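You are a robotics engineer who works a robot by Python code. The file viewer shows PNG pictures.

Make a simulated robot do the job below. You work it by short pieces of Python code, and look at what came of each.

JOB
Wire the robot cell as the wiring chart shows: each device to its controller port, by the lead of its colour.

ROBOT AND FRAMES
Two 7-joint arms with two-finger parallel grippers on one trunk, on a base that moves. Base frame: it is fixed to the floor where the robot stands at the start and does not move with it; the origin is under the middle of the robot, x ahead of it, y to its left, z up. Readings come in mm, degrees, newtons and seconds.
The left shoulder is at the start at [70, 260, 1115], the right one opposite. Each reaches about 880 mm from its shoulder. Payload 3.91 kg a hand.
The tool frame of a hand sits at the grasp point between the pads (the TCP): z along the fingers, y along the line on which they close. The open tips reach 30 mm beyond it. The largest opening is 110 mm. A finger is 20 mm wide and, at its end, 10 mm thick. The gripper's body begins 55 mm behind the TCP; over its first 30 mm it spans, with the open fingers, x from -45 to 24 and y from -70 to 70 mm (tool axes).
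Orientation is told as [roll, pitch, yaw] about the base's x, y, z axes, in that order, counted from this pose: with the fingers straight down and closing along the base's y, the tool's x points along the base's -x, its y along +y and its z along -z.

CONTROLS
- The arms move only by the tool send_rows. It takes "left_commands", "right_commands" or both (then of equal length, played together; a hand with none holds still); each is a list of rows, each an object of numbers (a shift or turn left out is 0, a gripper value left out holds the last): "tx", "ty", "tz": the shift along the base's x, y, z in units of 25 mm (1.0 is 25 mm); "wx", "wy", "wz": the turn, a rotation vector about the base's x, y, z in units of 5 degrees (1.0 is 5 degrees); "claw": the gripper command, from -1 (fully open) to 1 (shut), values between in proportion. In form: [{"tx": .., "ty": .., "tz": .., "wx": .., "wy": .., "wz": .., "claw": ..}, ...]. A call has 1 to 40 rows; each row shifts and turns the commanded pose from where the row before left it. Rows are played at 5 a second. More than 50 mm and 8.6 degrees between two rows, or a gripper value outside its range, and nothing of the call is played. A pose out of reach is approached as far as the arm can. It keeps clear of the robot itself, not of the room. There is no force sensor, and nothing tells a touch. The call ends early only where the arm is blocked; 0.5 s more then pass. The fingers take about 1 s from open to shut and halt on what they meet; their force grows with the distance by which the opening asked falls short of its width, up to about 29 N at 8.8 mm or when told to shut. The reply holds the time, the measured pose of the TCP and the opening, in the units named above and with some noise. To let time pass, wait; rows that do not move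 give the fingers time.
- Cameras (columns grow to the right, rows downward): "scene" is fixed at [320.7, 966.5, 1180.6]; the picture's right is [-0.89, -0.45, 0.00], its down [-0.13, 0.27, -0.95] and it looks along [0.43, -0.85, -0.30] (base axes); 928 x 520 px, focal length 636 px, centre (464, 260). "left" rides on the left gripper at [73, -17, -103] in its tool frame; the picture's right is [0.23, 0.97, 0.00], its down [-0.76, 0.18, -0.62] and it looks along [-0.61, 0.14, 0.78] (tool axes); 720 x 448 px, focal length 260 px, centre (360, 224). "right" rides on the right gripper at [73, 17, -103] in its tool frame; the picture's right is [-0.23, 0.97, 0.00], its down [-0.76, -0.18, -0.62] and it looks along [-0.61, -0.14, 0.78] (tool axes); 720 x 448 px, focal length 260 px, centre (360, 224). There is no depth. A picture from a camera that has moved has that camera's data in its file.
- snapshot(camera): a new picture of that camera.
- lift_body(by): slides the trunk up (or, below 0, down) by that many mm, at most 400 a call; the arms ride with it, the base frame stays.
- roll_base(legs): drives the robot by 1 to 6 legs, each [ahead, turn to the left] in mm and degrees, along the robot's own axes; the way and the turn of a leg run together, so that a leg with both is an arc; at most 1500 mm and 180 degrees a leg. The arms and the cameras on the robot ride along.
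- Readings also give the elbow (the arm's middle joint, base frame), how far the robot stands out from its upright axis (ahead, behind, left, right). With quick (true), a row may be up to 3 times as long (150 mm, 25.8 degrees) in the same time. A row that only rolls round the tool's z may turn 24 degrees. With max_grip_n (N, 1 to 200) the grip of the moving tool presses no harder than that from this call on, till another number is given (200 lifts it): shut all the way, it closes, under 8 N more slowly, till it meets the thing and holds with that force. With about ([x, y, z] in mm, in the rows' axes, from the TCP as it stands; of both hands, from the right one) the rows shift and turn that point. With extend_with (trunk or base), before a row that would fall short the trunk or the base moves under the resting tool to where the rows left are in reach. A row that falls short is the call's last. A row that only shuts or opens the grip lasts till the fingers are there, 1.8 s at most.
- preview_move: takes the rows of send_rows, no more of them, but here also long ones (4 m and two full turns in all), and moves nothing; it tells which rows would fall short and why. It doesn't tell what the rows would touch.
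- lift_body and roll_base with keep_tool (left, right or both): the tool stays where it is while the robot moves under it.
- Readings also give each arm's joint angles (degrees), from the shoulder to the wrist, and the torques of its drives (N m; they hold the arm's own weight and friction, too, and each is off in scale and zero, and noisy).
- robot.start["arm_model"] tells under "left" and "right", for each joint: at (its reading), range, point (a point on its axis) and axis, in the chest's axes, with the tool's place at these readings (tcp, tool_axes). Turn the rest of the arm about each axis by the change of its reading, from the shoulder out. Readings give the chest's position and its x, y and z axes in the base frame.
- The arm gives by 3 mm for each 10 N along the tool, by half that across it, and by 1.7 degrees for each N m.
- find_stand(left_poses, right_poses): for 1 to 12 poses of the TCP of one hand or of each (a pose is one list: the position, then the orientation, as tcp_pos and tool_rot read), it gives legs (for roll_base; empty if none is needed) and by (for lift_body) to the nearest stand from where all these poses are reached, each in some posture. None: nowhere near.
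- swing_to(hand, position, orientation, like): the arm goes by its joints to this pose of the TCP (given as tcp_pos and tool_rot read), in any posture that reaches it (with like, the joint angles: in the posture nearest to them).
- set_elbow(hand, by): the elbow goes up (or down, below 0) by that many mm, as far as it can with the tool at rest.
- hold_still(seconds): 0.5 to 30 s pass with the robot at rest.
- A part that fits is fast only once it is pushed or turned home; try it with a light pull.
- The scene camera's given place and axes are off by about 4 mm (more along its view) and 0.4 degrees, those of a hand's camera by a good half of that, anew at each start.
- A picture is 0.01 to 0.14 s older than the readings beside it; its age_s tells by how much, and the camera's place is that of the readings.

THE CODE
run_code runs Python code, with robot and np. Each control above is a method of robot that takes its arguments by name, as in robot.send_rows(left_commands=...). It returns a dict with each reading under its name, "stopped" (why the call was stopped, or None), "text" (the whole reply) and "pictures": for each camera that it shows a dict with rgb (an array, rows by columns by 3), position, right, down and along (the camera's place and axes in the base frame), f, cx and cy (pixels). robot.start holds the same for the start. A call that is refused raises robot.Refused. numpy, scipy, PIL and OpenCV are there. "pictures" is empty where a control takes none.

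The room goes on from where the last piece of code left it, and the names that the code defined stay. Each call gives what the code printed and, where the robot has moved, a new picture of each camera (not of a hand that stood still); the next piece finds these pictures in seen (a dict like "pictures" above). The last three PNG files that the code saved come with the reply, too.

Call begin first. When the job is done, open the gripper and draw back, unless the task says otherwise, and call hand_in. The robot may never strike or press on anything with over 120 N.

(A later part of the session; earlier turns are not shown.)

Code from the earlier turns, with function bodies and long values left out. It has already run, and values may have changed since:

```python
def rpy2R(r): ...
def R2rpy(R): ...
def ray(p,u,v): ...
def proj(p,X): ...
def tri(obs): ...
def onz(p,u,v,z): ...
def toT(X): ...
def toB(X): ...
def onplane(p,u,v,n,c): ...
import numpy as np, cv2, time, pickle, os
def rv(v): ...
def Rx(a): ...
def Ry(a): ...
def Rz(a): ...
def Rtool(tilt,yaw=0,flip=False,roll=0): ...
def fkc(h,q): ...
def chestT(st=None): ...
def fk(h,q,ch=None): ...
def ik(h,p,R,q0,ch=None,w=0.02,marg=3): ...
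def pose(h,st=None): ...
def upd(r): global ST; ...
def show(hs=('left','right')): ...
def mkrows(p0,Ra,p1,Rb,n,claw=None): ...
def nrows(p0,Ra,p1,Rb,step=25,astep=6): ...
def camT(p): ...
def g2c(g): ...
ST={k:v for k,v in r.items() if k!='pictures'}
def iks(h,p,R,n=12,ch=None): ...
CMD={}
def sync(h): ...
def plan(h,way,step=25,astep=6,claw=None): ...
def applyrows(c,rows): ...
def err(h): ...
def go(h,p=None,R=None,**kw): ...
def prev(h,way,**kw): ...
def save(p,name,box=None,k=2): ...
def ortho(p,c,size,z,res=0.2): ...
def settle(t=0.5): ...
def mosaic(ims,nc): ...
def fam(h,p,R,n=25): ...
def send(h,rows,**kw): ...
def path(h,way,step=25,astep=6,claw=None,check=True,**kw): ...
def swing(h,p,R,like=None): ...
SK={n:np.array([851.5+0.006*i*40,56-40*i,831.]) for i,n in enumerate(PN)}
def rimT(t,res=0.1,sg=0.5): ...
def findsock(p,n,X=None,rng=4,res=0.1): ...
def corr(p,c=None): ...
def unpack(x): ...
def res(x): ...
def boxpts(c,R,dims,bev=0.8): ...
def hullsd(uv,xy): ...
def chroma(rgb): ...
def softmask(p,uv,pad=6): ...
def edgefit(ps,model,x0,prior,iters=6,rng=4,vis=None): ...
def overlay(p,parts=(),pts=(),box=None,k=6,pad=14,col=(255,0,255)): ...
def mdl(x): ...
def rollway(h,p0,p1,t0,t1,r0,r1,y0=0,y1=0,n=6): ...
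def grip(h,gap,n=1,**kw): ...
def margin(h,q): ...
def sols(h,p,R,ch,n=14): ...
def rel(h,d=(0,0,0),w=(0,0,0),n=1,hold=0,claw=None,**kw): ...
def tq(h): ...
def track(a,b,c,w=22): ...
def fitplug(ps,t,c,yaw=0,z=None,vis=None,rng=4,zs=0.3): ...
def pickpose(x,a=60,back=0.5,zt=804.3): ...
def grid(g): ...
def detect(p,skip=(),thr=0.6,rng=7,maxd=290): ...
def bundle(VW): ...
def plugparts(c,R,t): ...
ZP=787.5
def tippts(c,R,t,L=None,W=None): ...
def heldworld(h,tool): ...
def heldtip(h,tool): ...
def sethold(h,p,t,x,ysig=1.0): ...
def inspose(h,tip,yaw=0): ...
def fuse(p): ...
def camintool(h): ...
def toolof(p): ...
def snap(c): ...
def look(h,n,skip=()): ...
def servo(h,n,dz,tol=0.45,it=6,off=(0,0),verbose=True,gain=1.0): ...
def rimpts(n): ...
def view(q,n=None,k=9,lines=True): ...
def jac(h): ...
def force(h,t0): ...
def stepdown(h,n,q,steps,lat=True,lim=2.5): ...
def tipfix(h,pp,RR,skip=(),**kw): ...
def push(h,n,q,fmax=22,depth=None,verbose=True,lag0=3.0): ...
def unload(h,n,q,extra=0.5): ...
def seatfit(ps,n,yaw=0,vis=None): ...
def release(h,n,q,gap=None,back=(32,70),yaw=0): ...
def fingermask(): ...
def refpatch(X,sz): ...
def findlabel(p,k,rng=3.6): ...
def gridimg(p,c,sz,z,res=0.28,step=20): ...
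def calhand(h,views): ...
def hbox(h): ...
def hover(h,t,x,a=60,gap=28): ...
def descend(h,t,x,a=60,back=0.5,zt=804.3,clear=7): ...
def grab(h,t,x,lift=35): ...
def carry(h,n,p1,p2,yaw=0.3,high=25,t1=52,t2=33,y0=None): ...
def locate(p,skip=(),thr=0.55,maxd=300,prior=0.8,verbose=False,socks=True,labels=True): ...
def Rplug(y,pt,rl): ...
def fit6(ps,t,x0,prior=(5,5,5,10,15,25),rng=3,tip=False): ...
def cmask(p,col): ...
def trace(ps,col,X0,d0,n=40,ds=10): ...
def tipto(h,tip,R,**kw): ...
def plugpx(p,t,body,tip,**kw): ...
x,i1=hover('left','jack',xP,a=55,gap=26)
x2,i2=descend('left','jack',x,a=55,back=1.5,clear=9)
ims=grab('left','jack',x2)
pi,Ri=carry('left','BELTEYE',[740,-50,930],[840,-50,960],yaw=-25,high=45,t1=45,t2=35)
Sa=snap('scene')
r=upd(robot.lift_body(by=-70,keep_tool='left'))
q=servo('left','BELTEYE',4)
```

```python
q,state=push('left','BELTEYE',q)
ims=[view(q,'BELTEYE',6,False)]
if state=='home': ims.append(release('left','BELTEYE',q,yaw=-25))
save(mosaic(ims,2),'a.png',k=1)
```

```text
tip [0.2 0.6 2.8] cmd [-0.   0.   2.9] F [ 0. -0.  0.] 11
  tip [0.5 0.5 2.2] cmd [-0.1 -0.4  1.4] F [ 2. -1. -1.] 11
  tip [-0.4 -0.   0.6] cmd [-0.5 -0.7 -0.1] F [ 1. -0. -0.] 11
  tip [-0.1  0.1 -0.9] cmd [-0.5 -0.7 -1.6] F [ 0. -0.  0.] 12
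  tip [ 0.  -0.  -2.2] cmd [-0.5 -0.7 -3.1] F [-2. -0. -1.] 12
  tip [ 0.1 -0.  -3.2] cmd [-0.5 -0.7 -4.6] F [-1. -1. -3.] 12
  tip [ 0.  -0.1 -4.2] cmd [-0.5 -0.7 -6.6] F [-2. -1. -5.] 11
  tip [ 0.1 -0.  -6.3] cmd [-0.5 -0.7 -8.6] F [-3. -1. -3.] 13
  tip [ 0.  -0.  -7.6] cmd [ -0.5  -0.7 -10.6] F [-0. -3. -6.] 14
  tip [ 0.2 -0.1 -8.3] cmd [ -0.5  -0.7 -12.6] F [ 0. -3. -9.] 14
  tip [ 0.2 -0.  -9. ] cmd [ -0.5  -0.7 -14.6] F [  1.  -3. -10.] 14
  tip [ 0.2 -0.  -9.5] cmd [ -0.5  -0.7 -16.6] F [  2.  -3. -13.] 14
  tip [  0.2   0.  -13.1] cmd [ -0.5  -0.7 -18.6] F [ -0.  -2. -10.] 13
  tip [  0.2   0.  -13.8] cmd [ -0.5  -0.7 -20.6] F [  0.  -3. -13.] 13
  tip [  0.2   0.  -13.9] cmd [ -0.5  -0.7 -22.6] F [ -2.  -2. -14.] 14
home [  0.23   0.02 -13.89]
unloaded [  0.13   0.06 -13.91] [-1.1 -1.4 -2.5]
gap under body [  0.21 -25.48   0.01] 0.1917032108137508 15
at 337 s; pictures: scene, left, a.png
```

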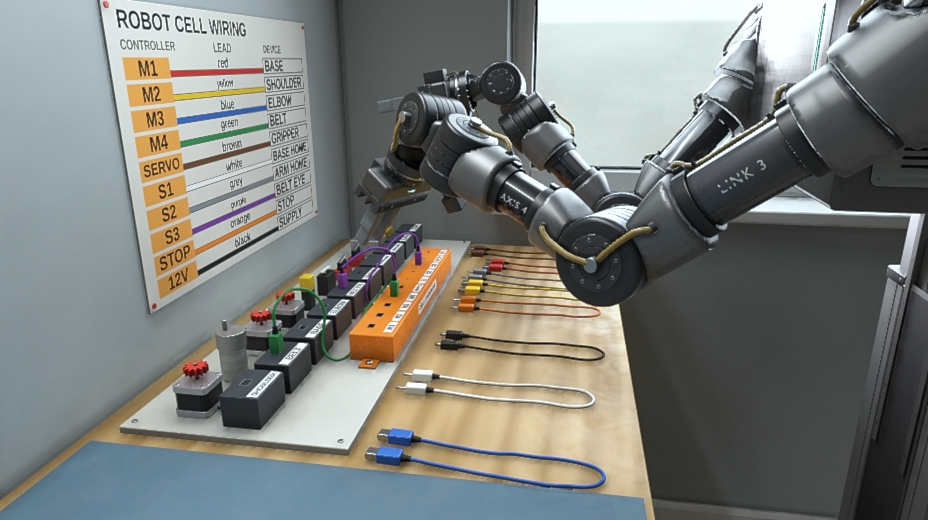

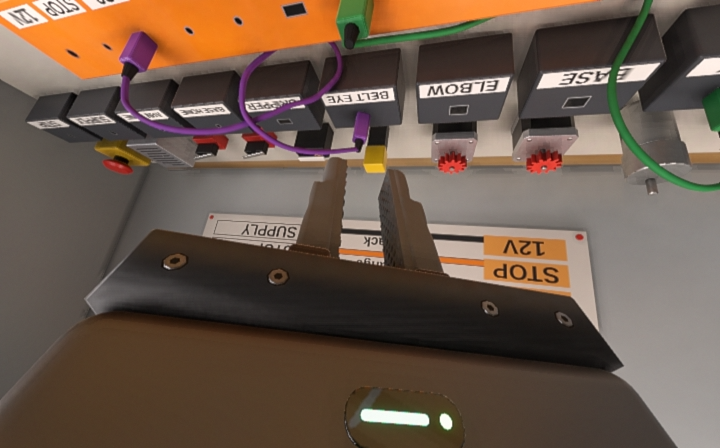

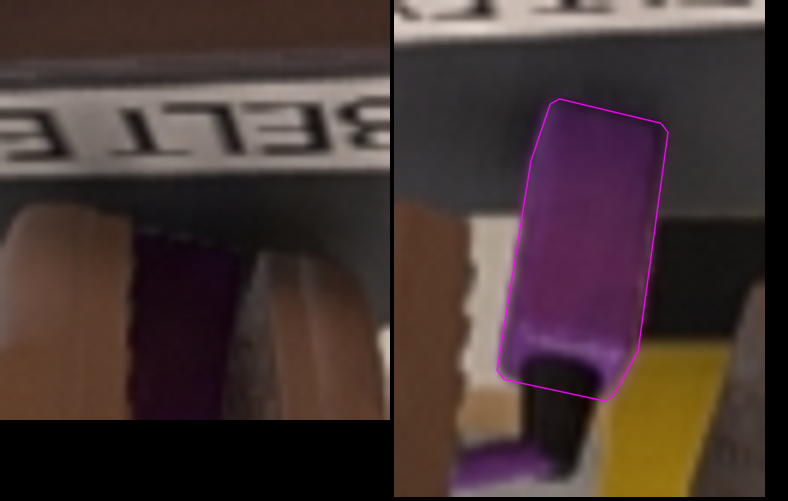

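```python
path('left',[([870,100,1020],Rtool(50,-15)),([900,300,1110],Rtool(80,0))],step=35,astep=8)
r=upd(robot.lift_body(by=92));sync('left');sync('right');show();print(chestT()[0])
def topick(h,x,a=60,z=900,mid=None,gap=28):
    """from an unflipped pose in free air to the flipped hover above plug x"""
    pp,RR=pickpose(x,a);p0=pose(h)[0]
    m=np.array([815,(p0[1]+pp[1])/2,1000.]) if mid is None else np.array(mid,float)
    way=[(m,Rtool(45,0))]+rollway(h,m,[pp[0]+5,pp[1],z],45,a-2,0,180,0,x[3])
    path(h,way,step=30,astep=8,claw=g2c(gap));show([h])
xK=np.array([751.5,7,ZP,-0.5])
topick('right',xK)
x,i1=hover('right','bar',xK);show(['right'])
save(i1,'a.png',k=1)
```

```text
left p [ 901.31  300.1  1200.5 ] z [ 0.98 -0.   -0.18] x [-0.18 -0.   -0.98] gap 20.7 q [32.4, 6.1, 5.6, 110.5, -18.7, -62.0, 17.2] elb [ 503.  304. 1012.]
right p [ 900.6  -279.01 1197.9 ] z [ 0.99  0.   -0.17] x [-0.17  0.   -0.99] gap 22.0 q [33.1, -10.4, 15.2, 111.1, -9.3, -63.1, -9.5] elb [ 505. -198. 1013.]
[ 207.01    0.59 1310.7 ]
right p [734.32   5.81 901.  ] z [ 0.85 -0.   -0.53] x [ 0.53 -0.    0.85] gap 28.2 q [61.4, 7.4, -113.4, 96.9, 2.3, -89.0, -68.8] elb [ 606. -281. 1121.]
plug [751.95   6.95 787.47   0.56] 0.19 45 marks 11
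right p [723.1    7.73 827.6 ] z [ 0.87 -0.01 -0.5 ] x [ 0.5  -0.    0.87] gap 28.2 q [59.6, 0.8, -126.6, 84.7, 5.9, -84.6, -59.1] elb [ 592. -242. 1108.]
at 350 s; pictures: scene, right, left, a.png
```

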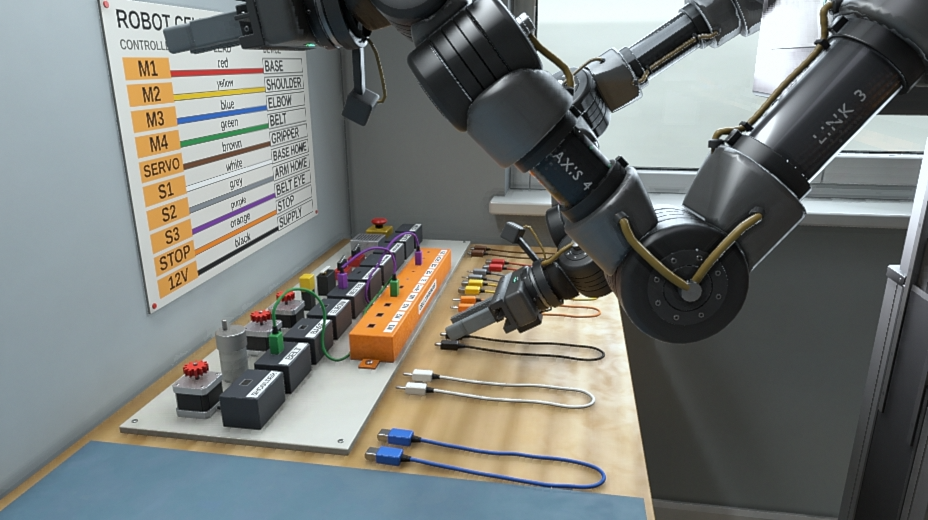

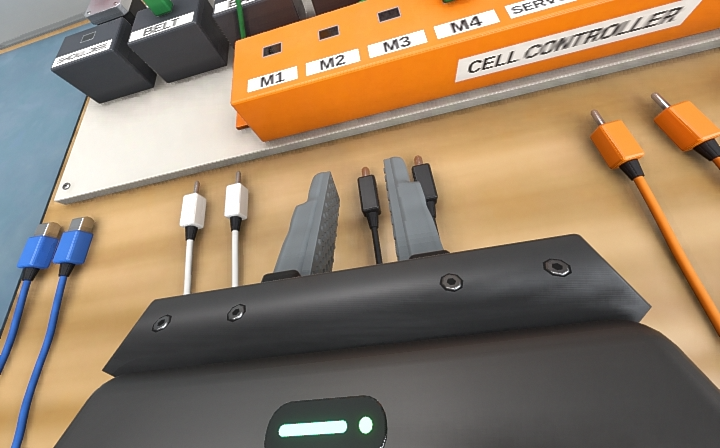

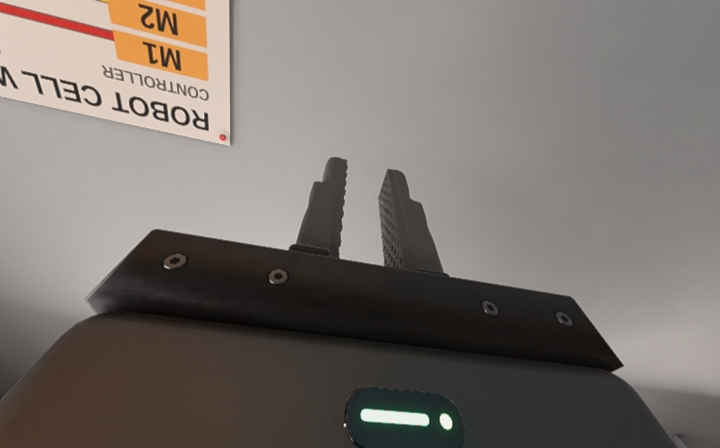

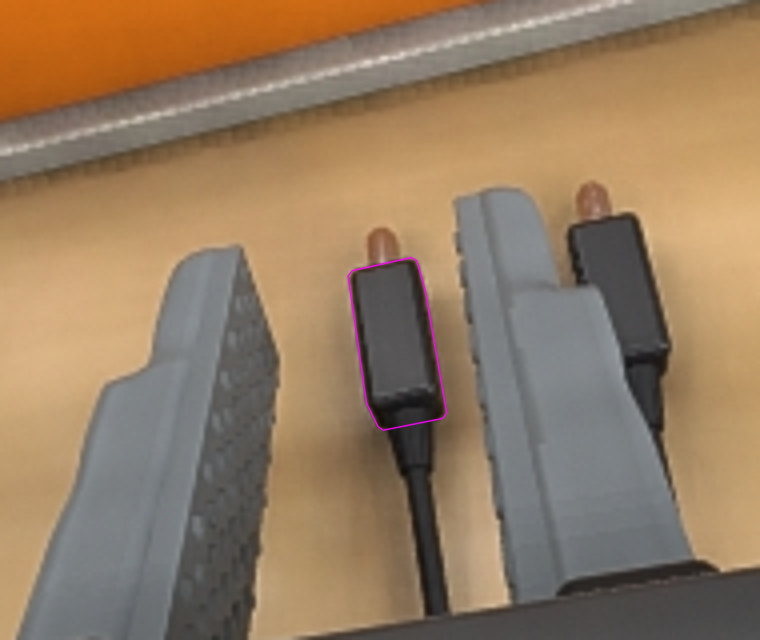

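```python
x2,i2=descend('right','bar',x)
ims=grab('right','bar',x2)
save(mosaic([i2]+ims,3),'a.png',k=0.8)
def film(h,way,every=2,**kw):
    fr=[]
    for i in range(0,len(way),every):
        path(h,way[i:i+every],**kw);fr.append(snap('scene'))
        if h=='right' and ST['stands out'][3]>535: show([h]);raise RuntimeError('elbow near wall')
    return fr
def strip(fr,box=(340,180,640,380),nc=3,k=2,name='b.png'):
    save(mosaic([w['rgb'][box[1]:box[3],box[0]:box[2]] for w in fr],nc),name,k=k)
pi,Ri=inspose('right',SK['12V']+[0,0,25],0.3)
way=[([740,-10,890],Rtool(52,0,True))]+rollway('right',[740,-10,890],[780,-200,915],52,33,180,0)+[([800,-300,915],Ri),(pi,Ri)]
fr=film('right',way,astep=8,step=20);strip(fr);show(['right'])
```

```text
off [ 0.28  0.77 -0.19] F [ 1.5  1.3 -0.5]
plug [751.81   6.92 787.47   0.81] 0.23
gap 10.7 hold (array([-0.14,  0.15]), 0.18344300233769031, 22) [-3.36 -0.05 26.43] marks 5
gap 10.7
right p [ 840.17 -307.88  897.2 ] z [ 0.5   0.   -0.86] x [-0.86 -0.   -0.5 ] gap 10.7 q [25.4, -6.2, 9.2, 88.3, 34.5, -80.9, -44.1] elb [ 466. -223.  982.]
at 366 s; pictures: scene, right, a.png, b.png
```

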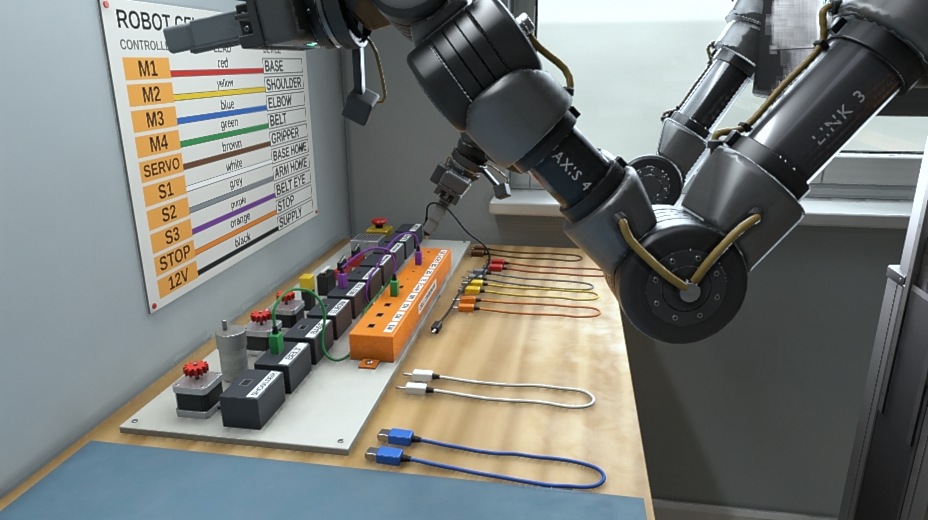

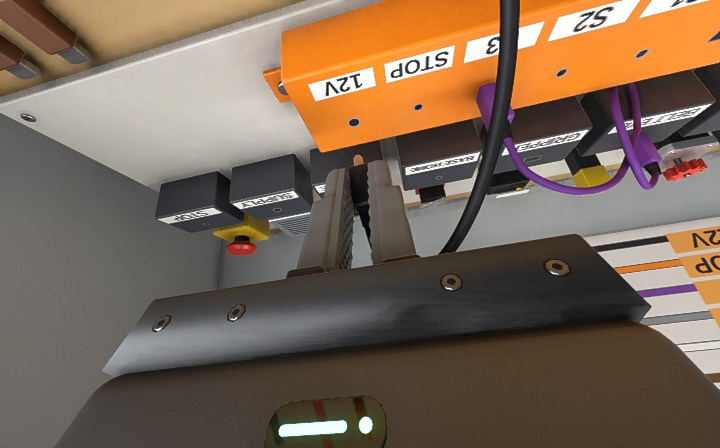

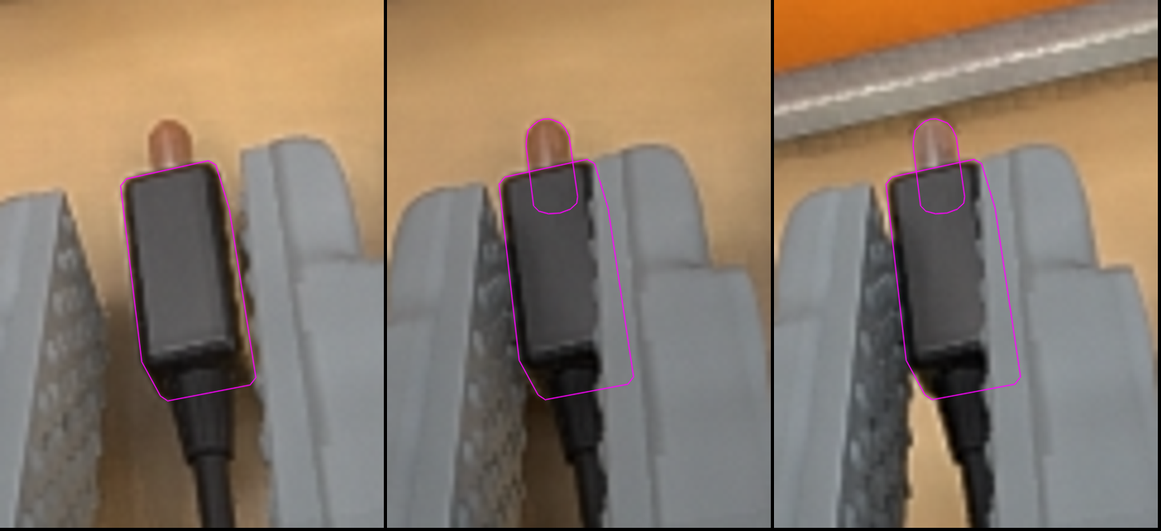

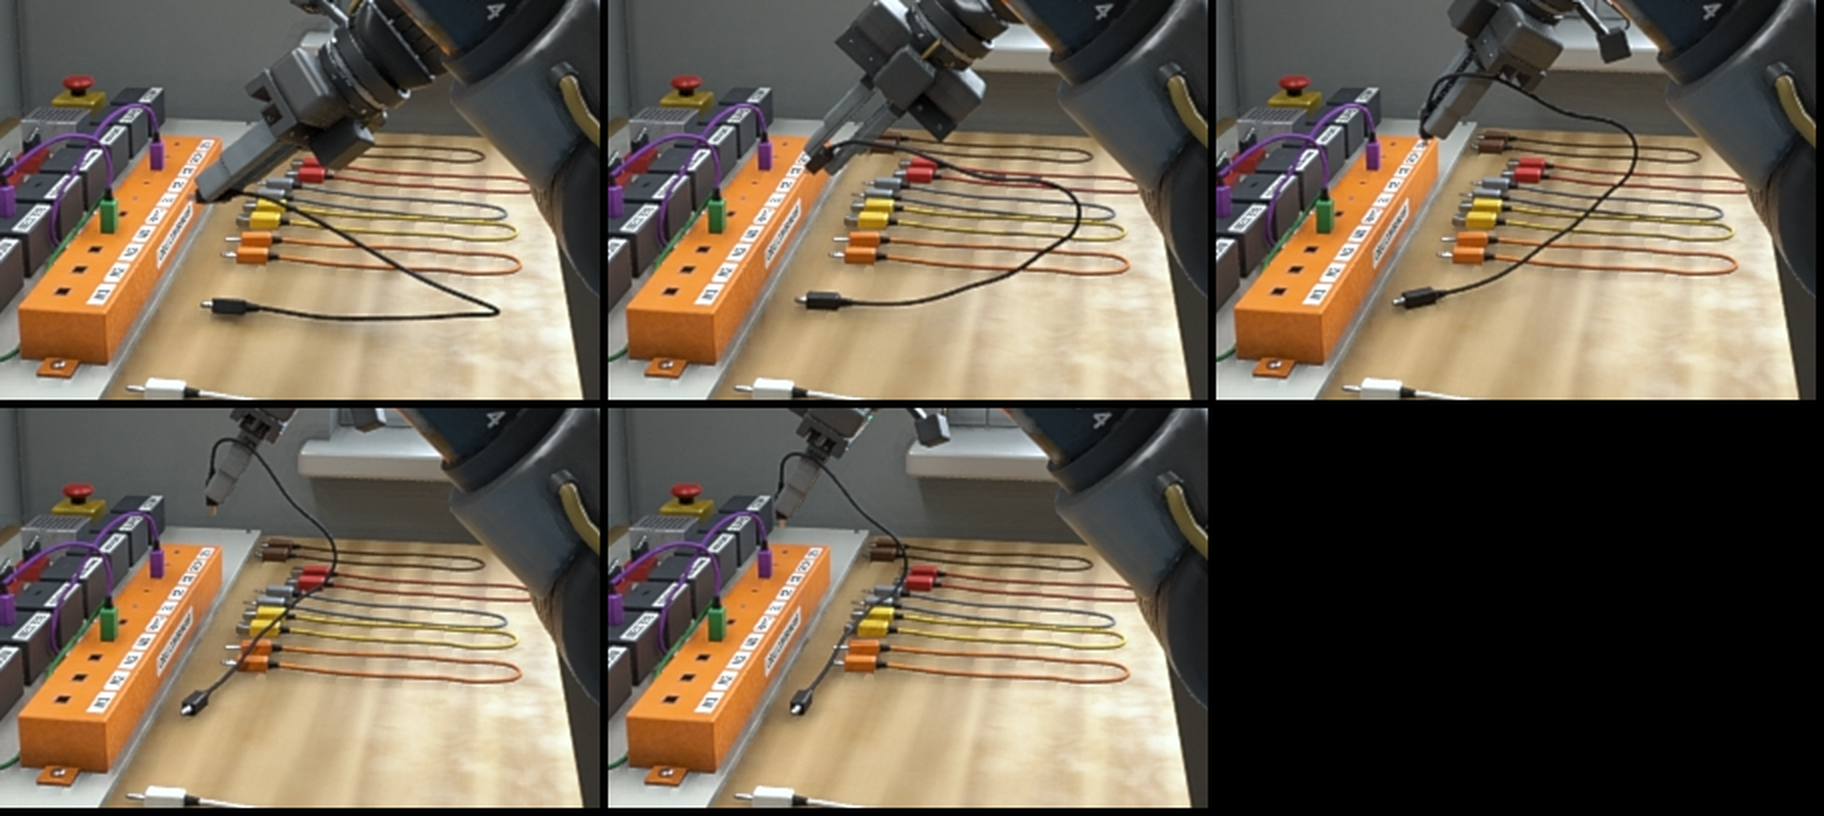

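```python
def insert(h,n,yaw=0,auto=True,**kw):
    q=servo(h,n,10,tol=1,it=3,verbose=False);q=servo(h,n,4,verbose=False);print('above',q['e'],len(q['ob']))
    ims=[view(q,n,7)]
    if len(q['ob'])<3 or np.abs(q['e'][:2]).max()>1: print('not lined up');save(mosaic(ims,3),'a.png',k=1);return q,'no'
    q,state=push(h,n,q,**kw);ims.append(view(q,n,7,False))
    if state=='home' and auto: ims.append(release(h,n,q,yaw=yaw))
    save(mosaic(ims,3),'a.png',k=1);return q,state
q,state=insert('right','12V');show(['right'])
```

```text
above [-0.19 -0.33  4.05] 16
  tip [-0.  -0.4  3. ] cmd [-0.1 -0.1  2.6] F [-0.  1.  1.] 17
  tip [ 0.3 -0.5  1.8] cmd [-0.   0.2  1.1] F [ 0.  1. -0.] 17
  tip [-0.5  0.3 -0. ] cmd [-0.3  0.5 -0.4] F [ 0.  1. -0.] 17
  tip [-0.3  0.2 -0.8] cmd [-0.3  0.5 -1.9] F [ 0.  1. -0.] 18
  tip [-0.4  0.3 -1.7] cmd [-0.3  0.5 -3.4] F [ 1.  3. -2.] 17
  tip [-0.4  0.2 -2.4] cmd [-0.3  0.5 -4.9] F [ 1.  1. -5.] 18
  tip [-0.3  0.2 -3.6] cmd [-0.3  0.5 -6.4] F [-1.  2. -4.] 17
  tip [-0.4  0.2 -4.4] cmd [-0.3  0.5 -8.4] F [-3.  2. -5.] 17
  tip [-0.3  0.2 -5.2] cmd [ -0.3   0.5 -10.4] F [-3.  2. -7.] 17
  tip [-0.3  0.2 -5.6] cmd [ -0.3   0.5 -12.4] F [-3.  3. -8.] 17
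  tip [-0.4  0.2 -9.5] cmd [ -0.3   0.5 -14.4] F [-2.  4. -6.] 15
  tip [-0.4  0.2 -9.6] cmd [ -0.3   0.5 -16.4] F [-6.  5. -5.] 15
home [-0.37  0.19 -9.61]
unloaded [-0.43  0.19 -9.64] [1.1 1.9 0.2]
gap under body [ 0.26 -3.82 -0.06] 0.1532408366272742 17
right p [ 786.46 -307.95  952.5 ] z [ 0.5   0.   -0.87] x [-0.87 -0.   -0.5 ] gap 20.6 q [19.8, 5.5, -5.6, 106.1, 40.0, -97.0, -33.4] elb [ 435. -294.  969.]
at 378 s; pictures: scene, right, a.png
```

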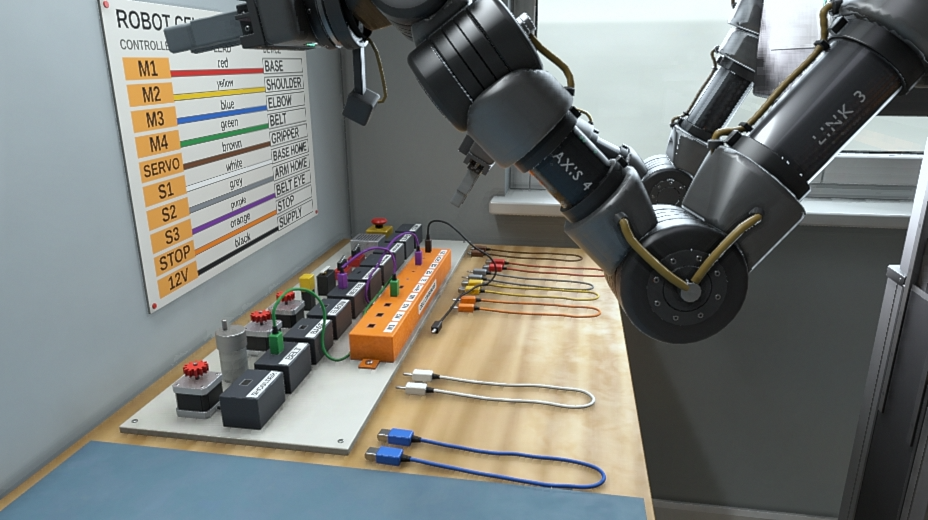

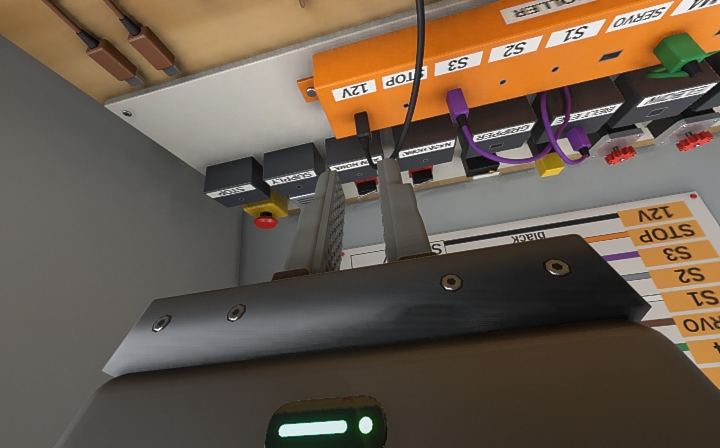

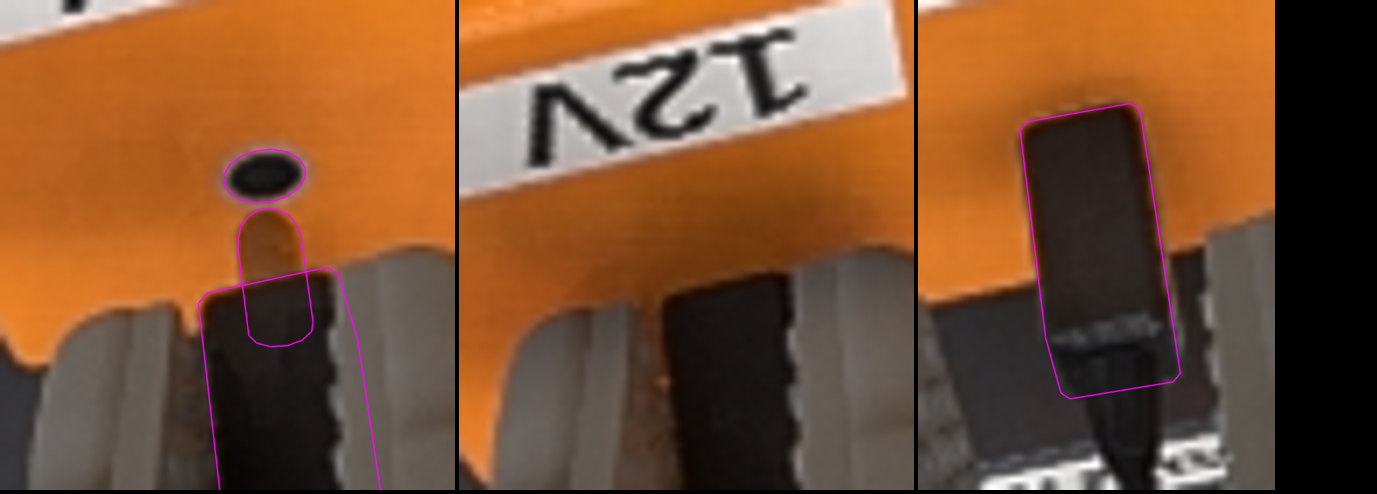

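```python
print(onz(snap('scene'),437,326,790))
path('right',[([800,-200,985],Rtool(35,10)),([770,-40,900],Rtool(12,15))],claw=g2c(90),step=25);settle();pa=locate(snap('right'));show(['right'])
path('right',[([770,-10,890],Ry(-8)@Rtool(0,75))],step=25);settle();pb=locate(snap('right'));show(['right']);print(len(pa['ob']),len(pb['ob']))
save(mosaic([w['rgb'][:280] for w in(pa,pb)],2),'a.png',k=1.3)
```

```text
[786.03 -56.24 790.  ]
right p [770.48 -38.43 901.6 ] z [ 0.2   0.05 -0.98] x [-0.95 -0.25 -0.21] gap 90.5 q [27.7, -8.4, -30.8, 84.7, 19.5, -101.7, -1.7] elb [ 475. -191.  997.]
right hand would fall short: row 4, 5, 6, 7, 8, 9, 10, 11 (row 4: the arm would meet the robot's body; short by 2.0 mm and 6.0 degrees; another posture of the arm reaches the last pose; with extend_with the robot looks for a place from which the rows are in reach)
Traceback (most recent call last):
  File "code91", line 4, in <module>
    path('right',[([770,-10,890],Ry(-8)@Rtool(0,75))],step=25);settle();pb=locate(snap('right'));show(['right']);print(len(pa['ob']),len(pb['ob']))
    ~~~~^^^^^^^^^^^^^^^^^^^^^^^^^^^^^^^^^^^^^^^^^^^^^^^^^^^^^^
RuntimeError: preview
at 382 s; pictures: scene, right
```

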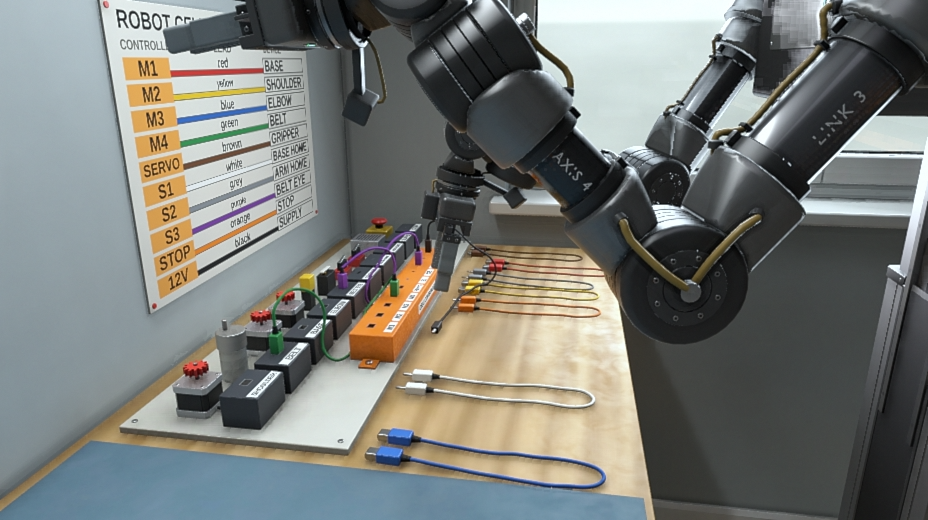

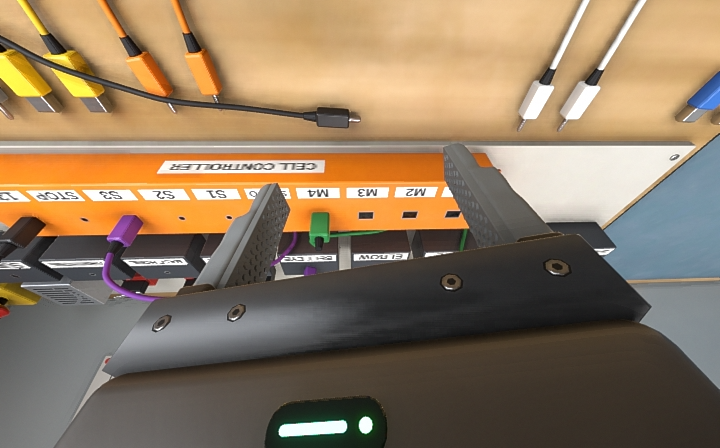

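```python
xB,e,m=plugpx(pa,'bar',(332,118),(360,119));print(xB,e)
ch=chestT()
for nm,(p_,R_) in dict(top_flip=pickpose(xB,0,9,805.8),top_noflip=(pickpose(xB,0,9,805.8)[0],Rtool(0,xB[3])),t80=pickpose([700,-40,ZP,80]),t55=pickpose([700,-30,ZP,55]),t30=pickpose([720,-30,ZP,30])).items():
    print(nm,' | '.join(str(q.round().astype(int).tolist())+str(fk('right',q)[2][3].round().astype(int).tolist()) for q in sols('right',p_,R_,ch,12)))
```

```text
[784.44 -53.81 787.48  86.91] 0.24649318566929862
top_flip [36, -18, -21, 50, 50, -88, 71][508, -132, 1040] | [40, -9, -15, 47, -55, -86, 165][540, -193, 1047] | [67, -5, -95, 37, -70, -11, -136][621, -196, 1164] | [81, -10, -144, 53, -40, 20, -99][638, -173, 1231]
top_noflip [32, -12, -18, 59, -4, -93, -61][498, -172, 1017] | [38, -9, -14, 50, -49, -88, -21][531, -189, 1040] | [61, -5, -73, 33, -74, -30, 32][611, -199, 1142] | [68, -5, -99, 38, -68, -8, 46][622, -195, 1168]
t80 [25, 22, -41, 74, -52, 1, -166][450, -383, 999] | [63, 26, -129, 79, 18, 13, -117][580, -403, 1134]
t55 [2, -11, 13, 86, -62, -37, 169][318, -197, 941] | [12, 23, -43, 91, -23, -17, -156][374, -385, 968] | [38, 32, -93, 92, 8, -14, -132][484, -433, 1046]
t30 [-7, -8, -10, 93, -15, -31, 169][262, -200, 939] | [2, 11, -39, 94, 4, -29, -169][314, -310, 939] | [-8, -16, 0, 93, -21, -32, 161][257, -156, 948] | [12, 19, -59, 93, 15, -31, -155][368, -359, 958] | [42, 23, -111, 92, 38, -40, -124][511, -382, 1040] | [59, 14, -141, 90, 48, -51, -102][584, -332, 1101]
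at 382 s; pictures: none, as the robot has not moved
```

```python
Rg=Ry(-8)@Rtool(0,xB[3])
def topto(h,x,R,dz): return np.array([x[0],x[1],ZP-2.5+dz])-30*R[:,2]
way=[([765,-50,880],Ry(-25)@Rtool(0,20)),([765,-52,860],Ry(-25)@Rtool(0,87)),(topto('right',xB,Rg,28),Rg)]
path('right',way,claw=g2c(24),step=15);settle();show(['right'])
pb=locate(snap('right'));x6,e,m=fit6([pa,pb],'bar',[*xB,0,0]);print(x6,e,len(pb['ob']))
save(mosaic([overlay(w,m,k=5,pad=20) for w in(pa,pb)],2),'a.png',k=1)
```

```text
right p [778.81 -54.42 842.1 ] z [ 0.14  0.   -0.99] x [-0.05 -1.   -0.01] gap 23.7 q [27.9, -9.0, -19.5, 72.7, -17.5, -94.5, -48.3] elb [ 477. -188.  996.]
[784.3  -53.92 787.61  85.76   2.2   -1.45] 0.16408099958177247 12
at 387 s; pictures: scene, right, a.png
```

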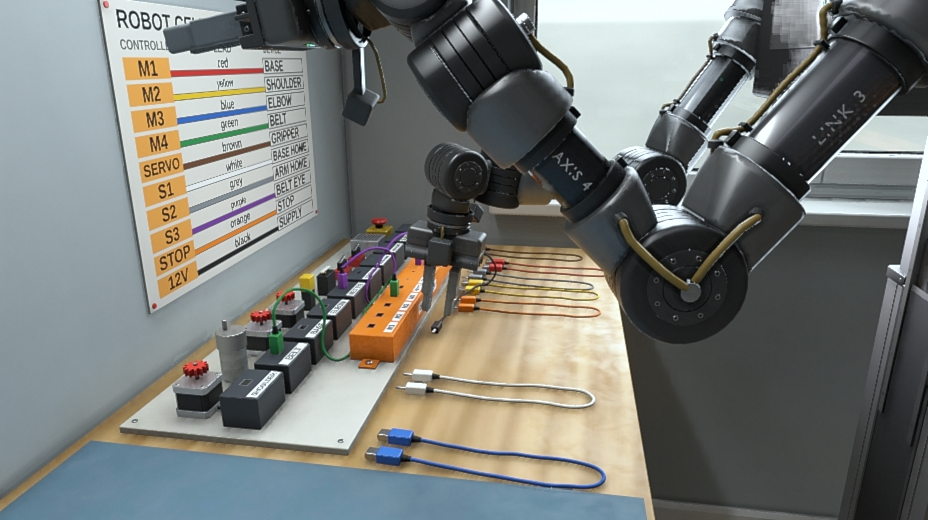

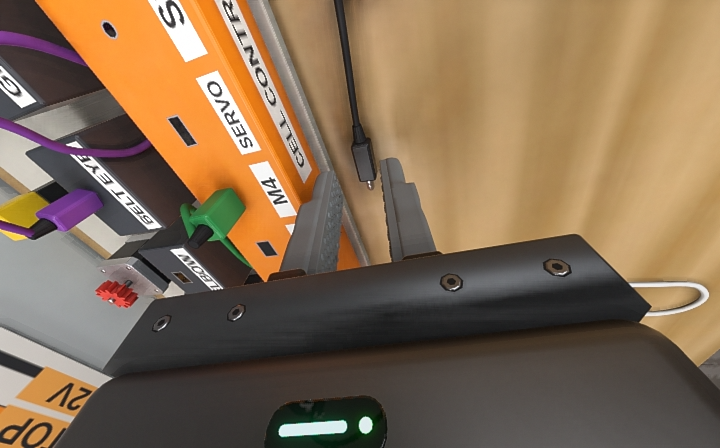

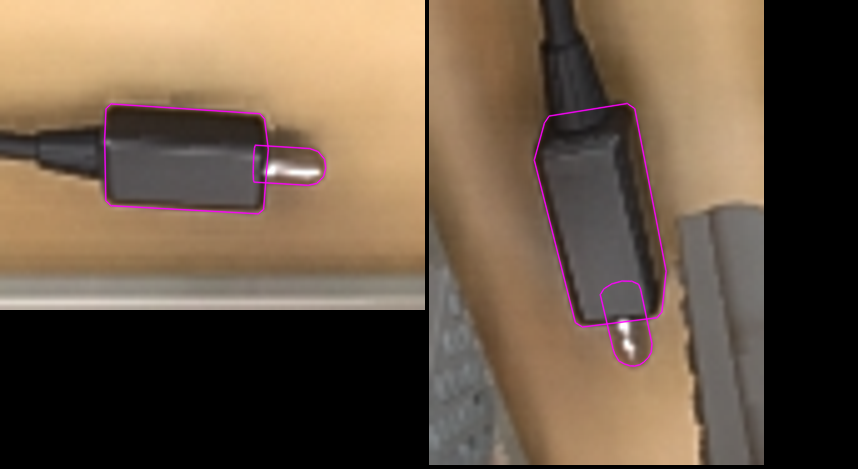

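```python
lib23='''
def lower(h,target,R,steps,flim=7,**kw):
    t0=tq(h)
    for dz in steps:
        tipfix(h,np.array(target)+[0,0,dz],R,**kw);F=force(h,t0)
        if F[2]<-flim or np.hypot(*F[:2])>flim+3:
            print('RESISTANCE at',dz,F.round(1));rel(h,(0,0,6),hold=1);raise RuntimeError('contact')
    return F
'''
open('lib23.py','w').write(lib23);exec(lib23)
Rg=Ry(-8)@Rtool(0,x6[3])
grip('right',19)
print(lower('right',topto('right',x6,Rg,0),Rg,(16,9,4,0)))
send('right',[dict(claw=1.0)]);print(ST['right_finger_gap']);pa=snap('right')
rel('right',(0,0,25),n=3)
xs=np.array([700,-42,ZP,72.]);Rp=Ry(-8)@Rtool(0,72)
go('right',topto('right',xs,Rp,22),Rp,step=12);settle()
print(lower('right',topto('right',xs,Rp,0),Rp,(10,4,1.2)))
send('right',[dict(claw=g2c(24))]);rel('right',(0,0,35),n=4,hold=1);pb=locate(snap('right'));show(['right'])
xB,e,n,m=fitplug([pb],'bar',xs[:2],xs[3],rng=5);print(xB,e)
save(mosaic([overlay(pa,[],box=(300,90,420,220),k=4),overlay(pb,m,box=(300,90,420,220),k=4)],2),'a.png',k=1)
```

```text
[ 1.45 -1.32 -0.78]
11.1
[ 0.61 -0.39 -1.25]
right p [693.66 -42.71 850.2 ] z [ 0.14  0.   -0.99] x [-0.31 -0.95 -0.05] gap 24.0 q [16.6, -7.3, -26.8, 92.0, -11.3, -102.9, -33.2] elb [ 409. -196.  961.]
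[699.61 -43.22 787.44 102.73] 0.2908103497446285
at 398 s; pictures: scene, right, a.png
```

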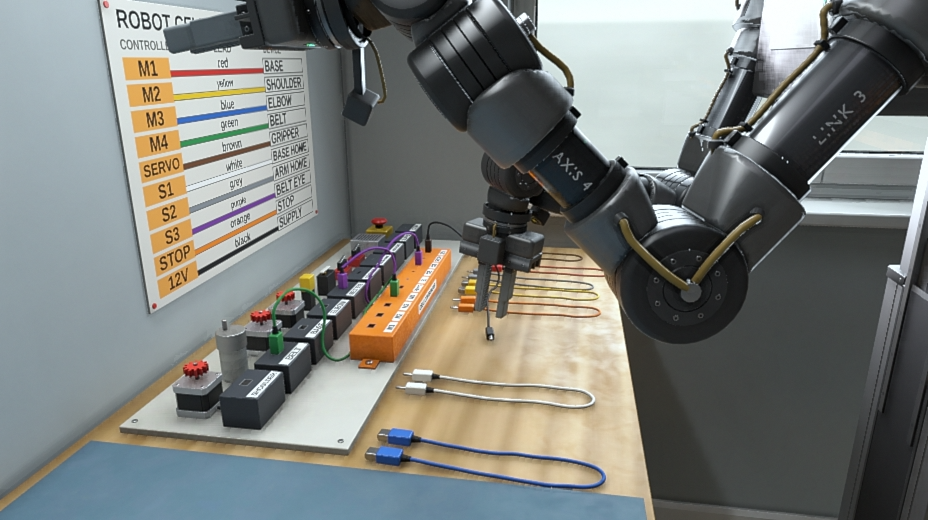

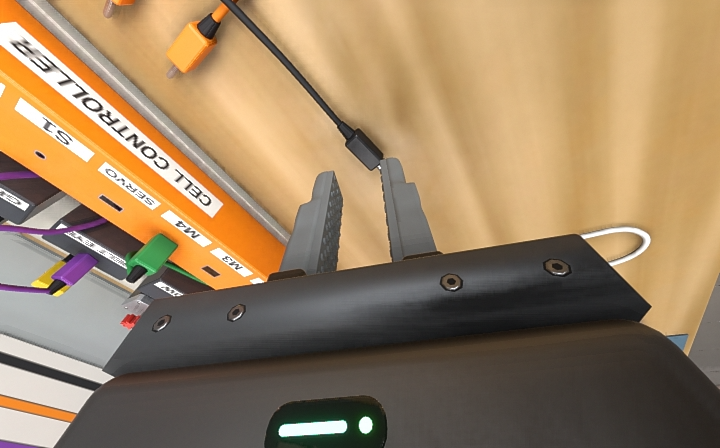

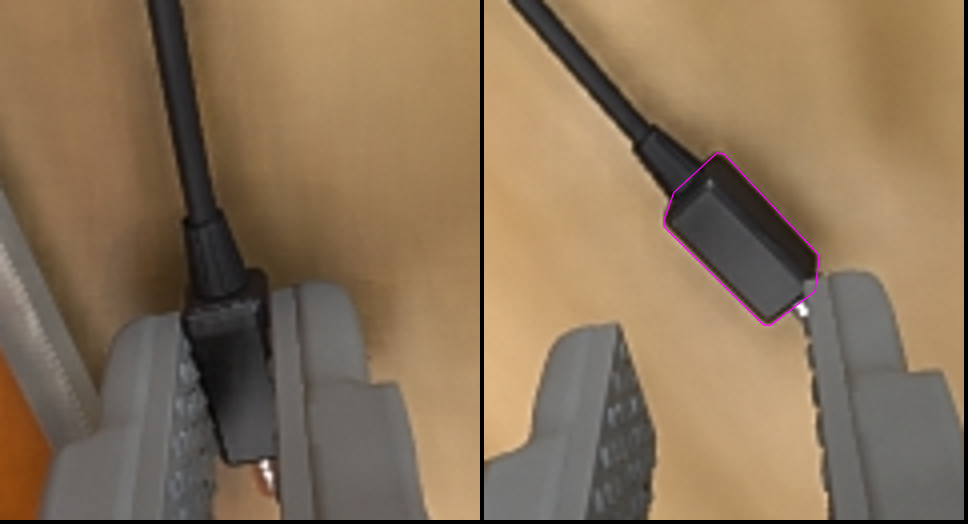

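```python
xB=fitplug([pb],'bar',xB[:2],xB[3],rng=2)[0];print(xB)
pp,RR=pickpose(xB,55)
way=[([720,-50,900],Ry(-25)@Rtool(0,80)),([730,-50,930],Ry(-40)@Rtool(0,130)),([730,-50,930],Rtool(45,0,True)),([720,-50,930],Rtool(45,50,True)),(pp+[0,0,90],RR)]
sync('right');print(prev('right',way+[(pp,RR)],step=40,astep=8.5))
```

```text
[699.61 -43.22 787.44 102.77]
every row is in reach
at 398 s; pictures: scene
```

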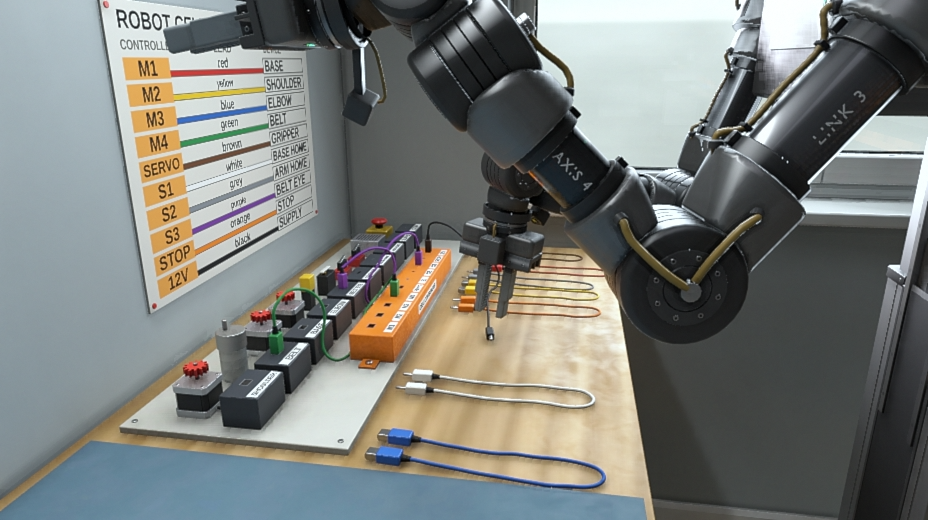

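```python
for w in way:
    path('right',[w],step=30,astep=8,claw=g2c(28));show(['right'])
    if ST['stands out'][3]>530: raise RuntimeError('elbow')
x,i1=hover('right','bar',xB,a=55);show(['right']);print(ST['stands out'],fk('right',ST['right_joint angles'])[2][4:].round())
save(i1,'a.png',k=1)
```

```text
right p [723.46 -50.56 901.9 ] z [ 0.42 -0.   -0.91] x [-0.15 -0.99 -0.07] gap 27.9 q [20.3, 1.2, -36.4, 101.7, -14.8, -97.6, -29.2] elb [ 432. -248.  968.]
right p [729.87 -51.14 928.3 ] z [ 0.64  0.   -0.77] x [ 0.49 -0.77  0.41] gap 27.9 q [29.1, 11.2, -50.3, 107.1, -33.0, -92.2, -45.8] elb [ 475. -309.  996.]
right p [729.3  -48.88 929.6 ] z [ 0.71 -0.   -0.7 ] x [ 0.7  -0.01  0.71] gap 27.9 q [36.9, 14.4, -60.8, 106.9, -46.0, -90.6, -71.9] elb [ 514. -328. 1024.]
right p [721.71 -50.14 932.  ] z [ 0.44  0.54 -0.71] x [0.45 0.55 0.7 ] gap 27.9 q [52.9, 32.3, -78.1, 109.0, -36.7, -37.9, -99.5] elb [ 548. -432. 1117.]
right p [705.06 -60.99 896.2 ] z [-0.17  0.8  -0.57] x [-0.12  0.56  0.82] gap 27.9 q [59.9, 29.7, -86.9, 80.2, -42.6, 23.4, -145.9] elb [ 576. -418. 1139.]
plug [699.59 -43.32 787.45 102.88] 0.36 49 marks 4
right p [697.12 -60.99 829.7 ] z [-0.18  0.79 -0.58] x [-0.13  0.56  0.82] gap 27.9 q [55.9, 25.6, -91.0, 70.1, -39.3, 26.6, -152.6] elb [ 568. -393. 1112.]
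[726.0, 284.0, 371.0, 467.0] [[ 725. -255. 1005.]
 [ 732. -214.  939.]
 [ 722. -170.  908.]]
at 409 s; pictures: scene, right, a.png
```

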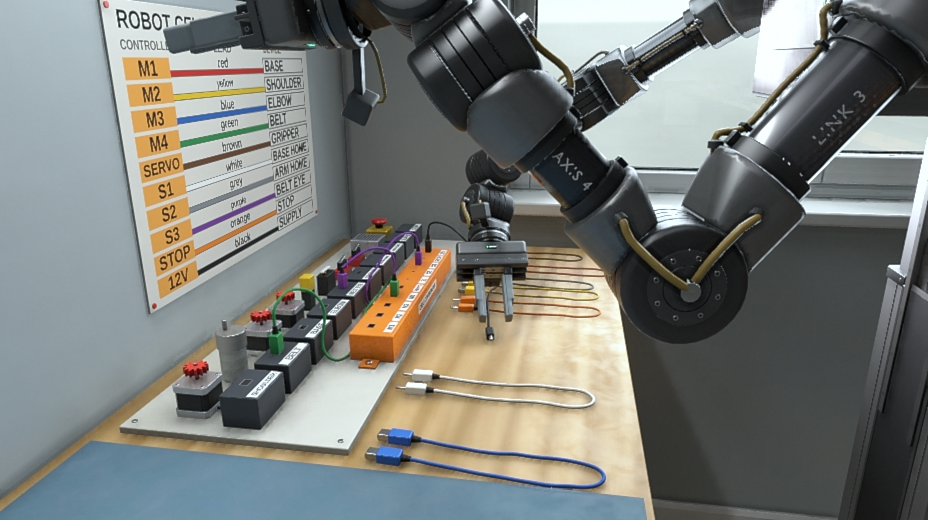

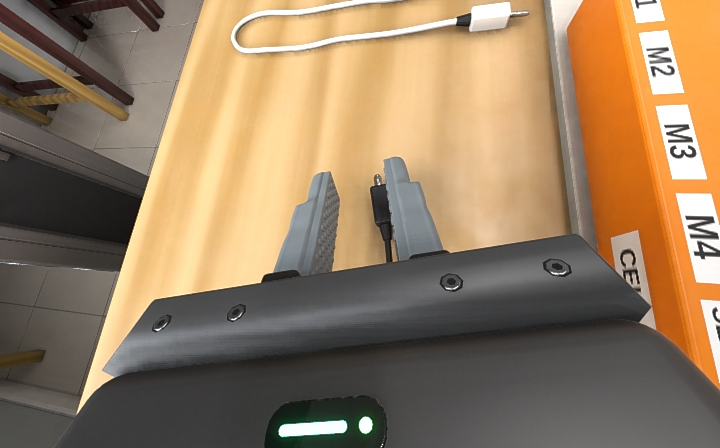

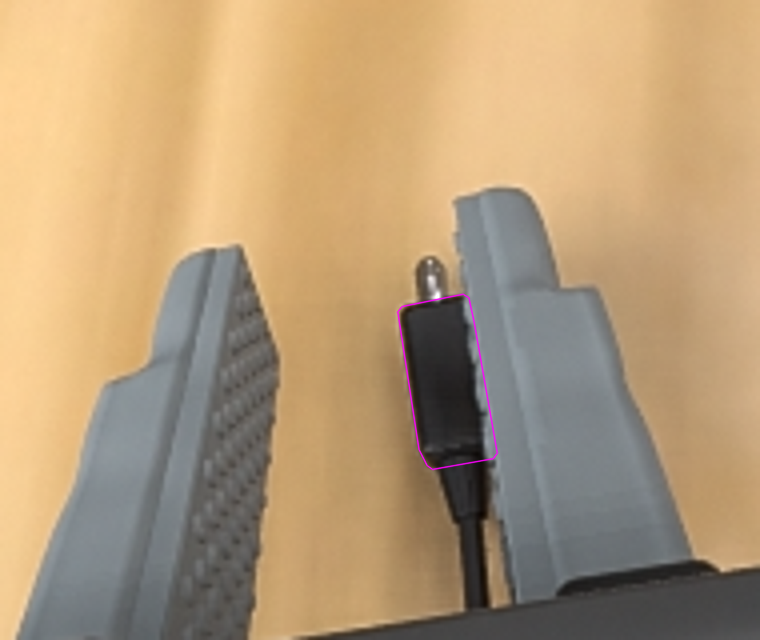

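```python
lib24='''
def hover(h,t,x,a=60,gap=28):
    pp,RR=pickpose(x,a)
    go(h,pp+[0,0,24]-6*Rz(x[3])[:,0],RR,step=15,claw=g2c(gap));settle()
    p=locate(snap(h));x,e,n,m=fitplug([p],t,x[:2],x[3]);x,e,n,m=fitplug([p],t,x[:2],x[3],rng=2)
    print('plug',x,round(e,2),n,'marks',len(p['ob']))
    return x,overlay(p,m,box=(270,110,460,270),k=4)
'''
open('lib24.py','w').write(lib24);exec(lib24)
x,i1=hover('right','bar',x,a=55)
x2,i2=descend('right','bar',x,a=55,back=1.5,clear=9)
ims=grab('right','bar',x2)
save(mosaic([i2]+ims,3),'a.png',k=0.9);show(['right'])
```

```text
plug [699.78 -43.37 787.47 103.07] 0.28 46 marks 6
off [1.66 0.23 0.9 ] F [-0.  -0.5  0.3]
plug [698.65 -38.37 778.22 102.01] 0.12
gap 11.2 hold (array([1.87, 0.3 ]), 0.3849675868729071, 11) [ 0.18  0.1  33.57] marks 0
gap 11.2
right p [706.29 -64.18 842.7 ] z [-0.19  0.79 -0.58] x [-0.13  0.56  0.82] gap 11.2 q [57.8, 25.6, -91.4, 69.7, -40.2, 28.1, -152.0] elb [ 574. -395. 1121.]
at 415 s; pictures: scene, right, a.png
```

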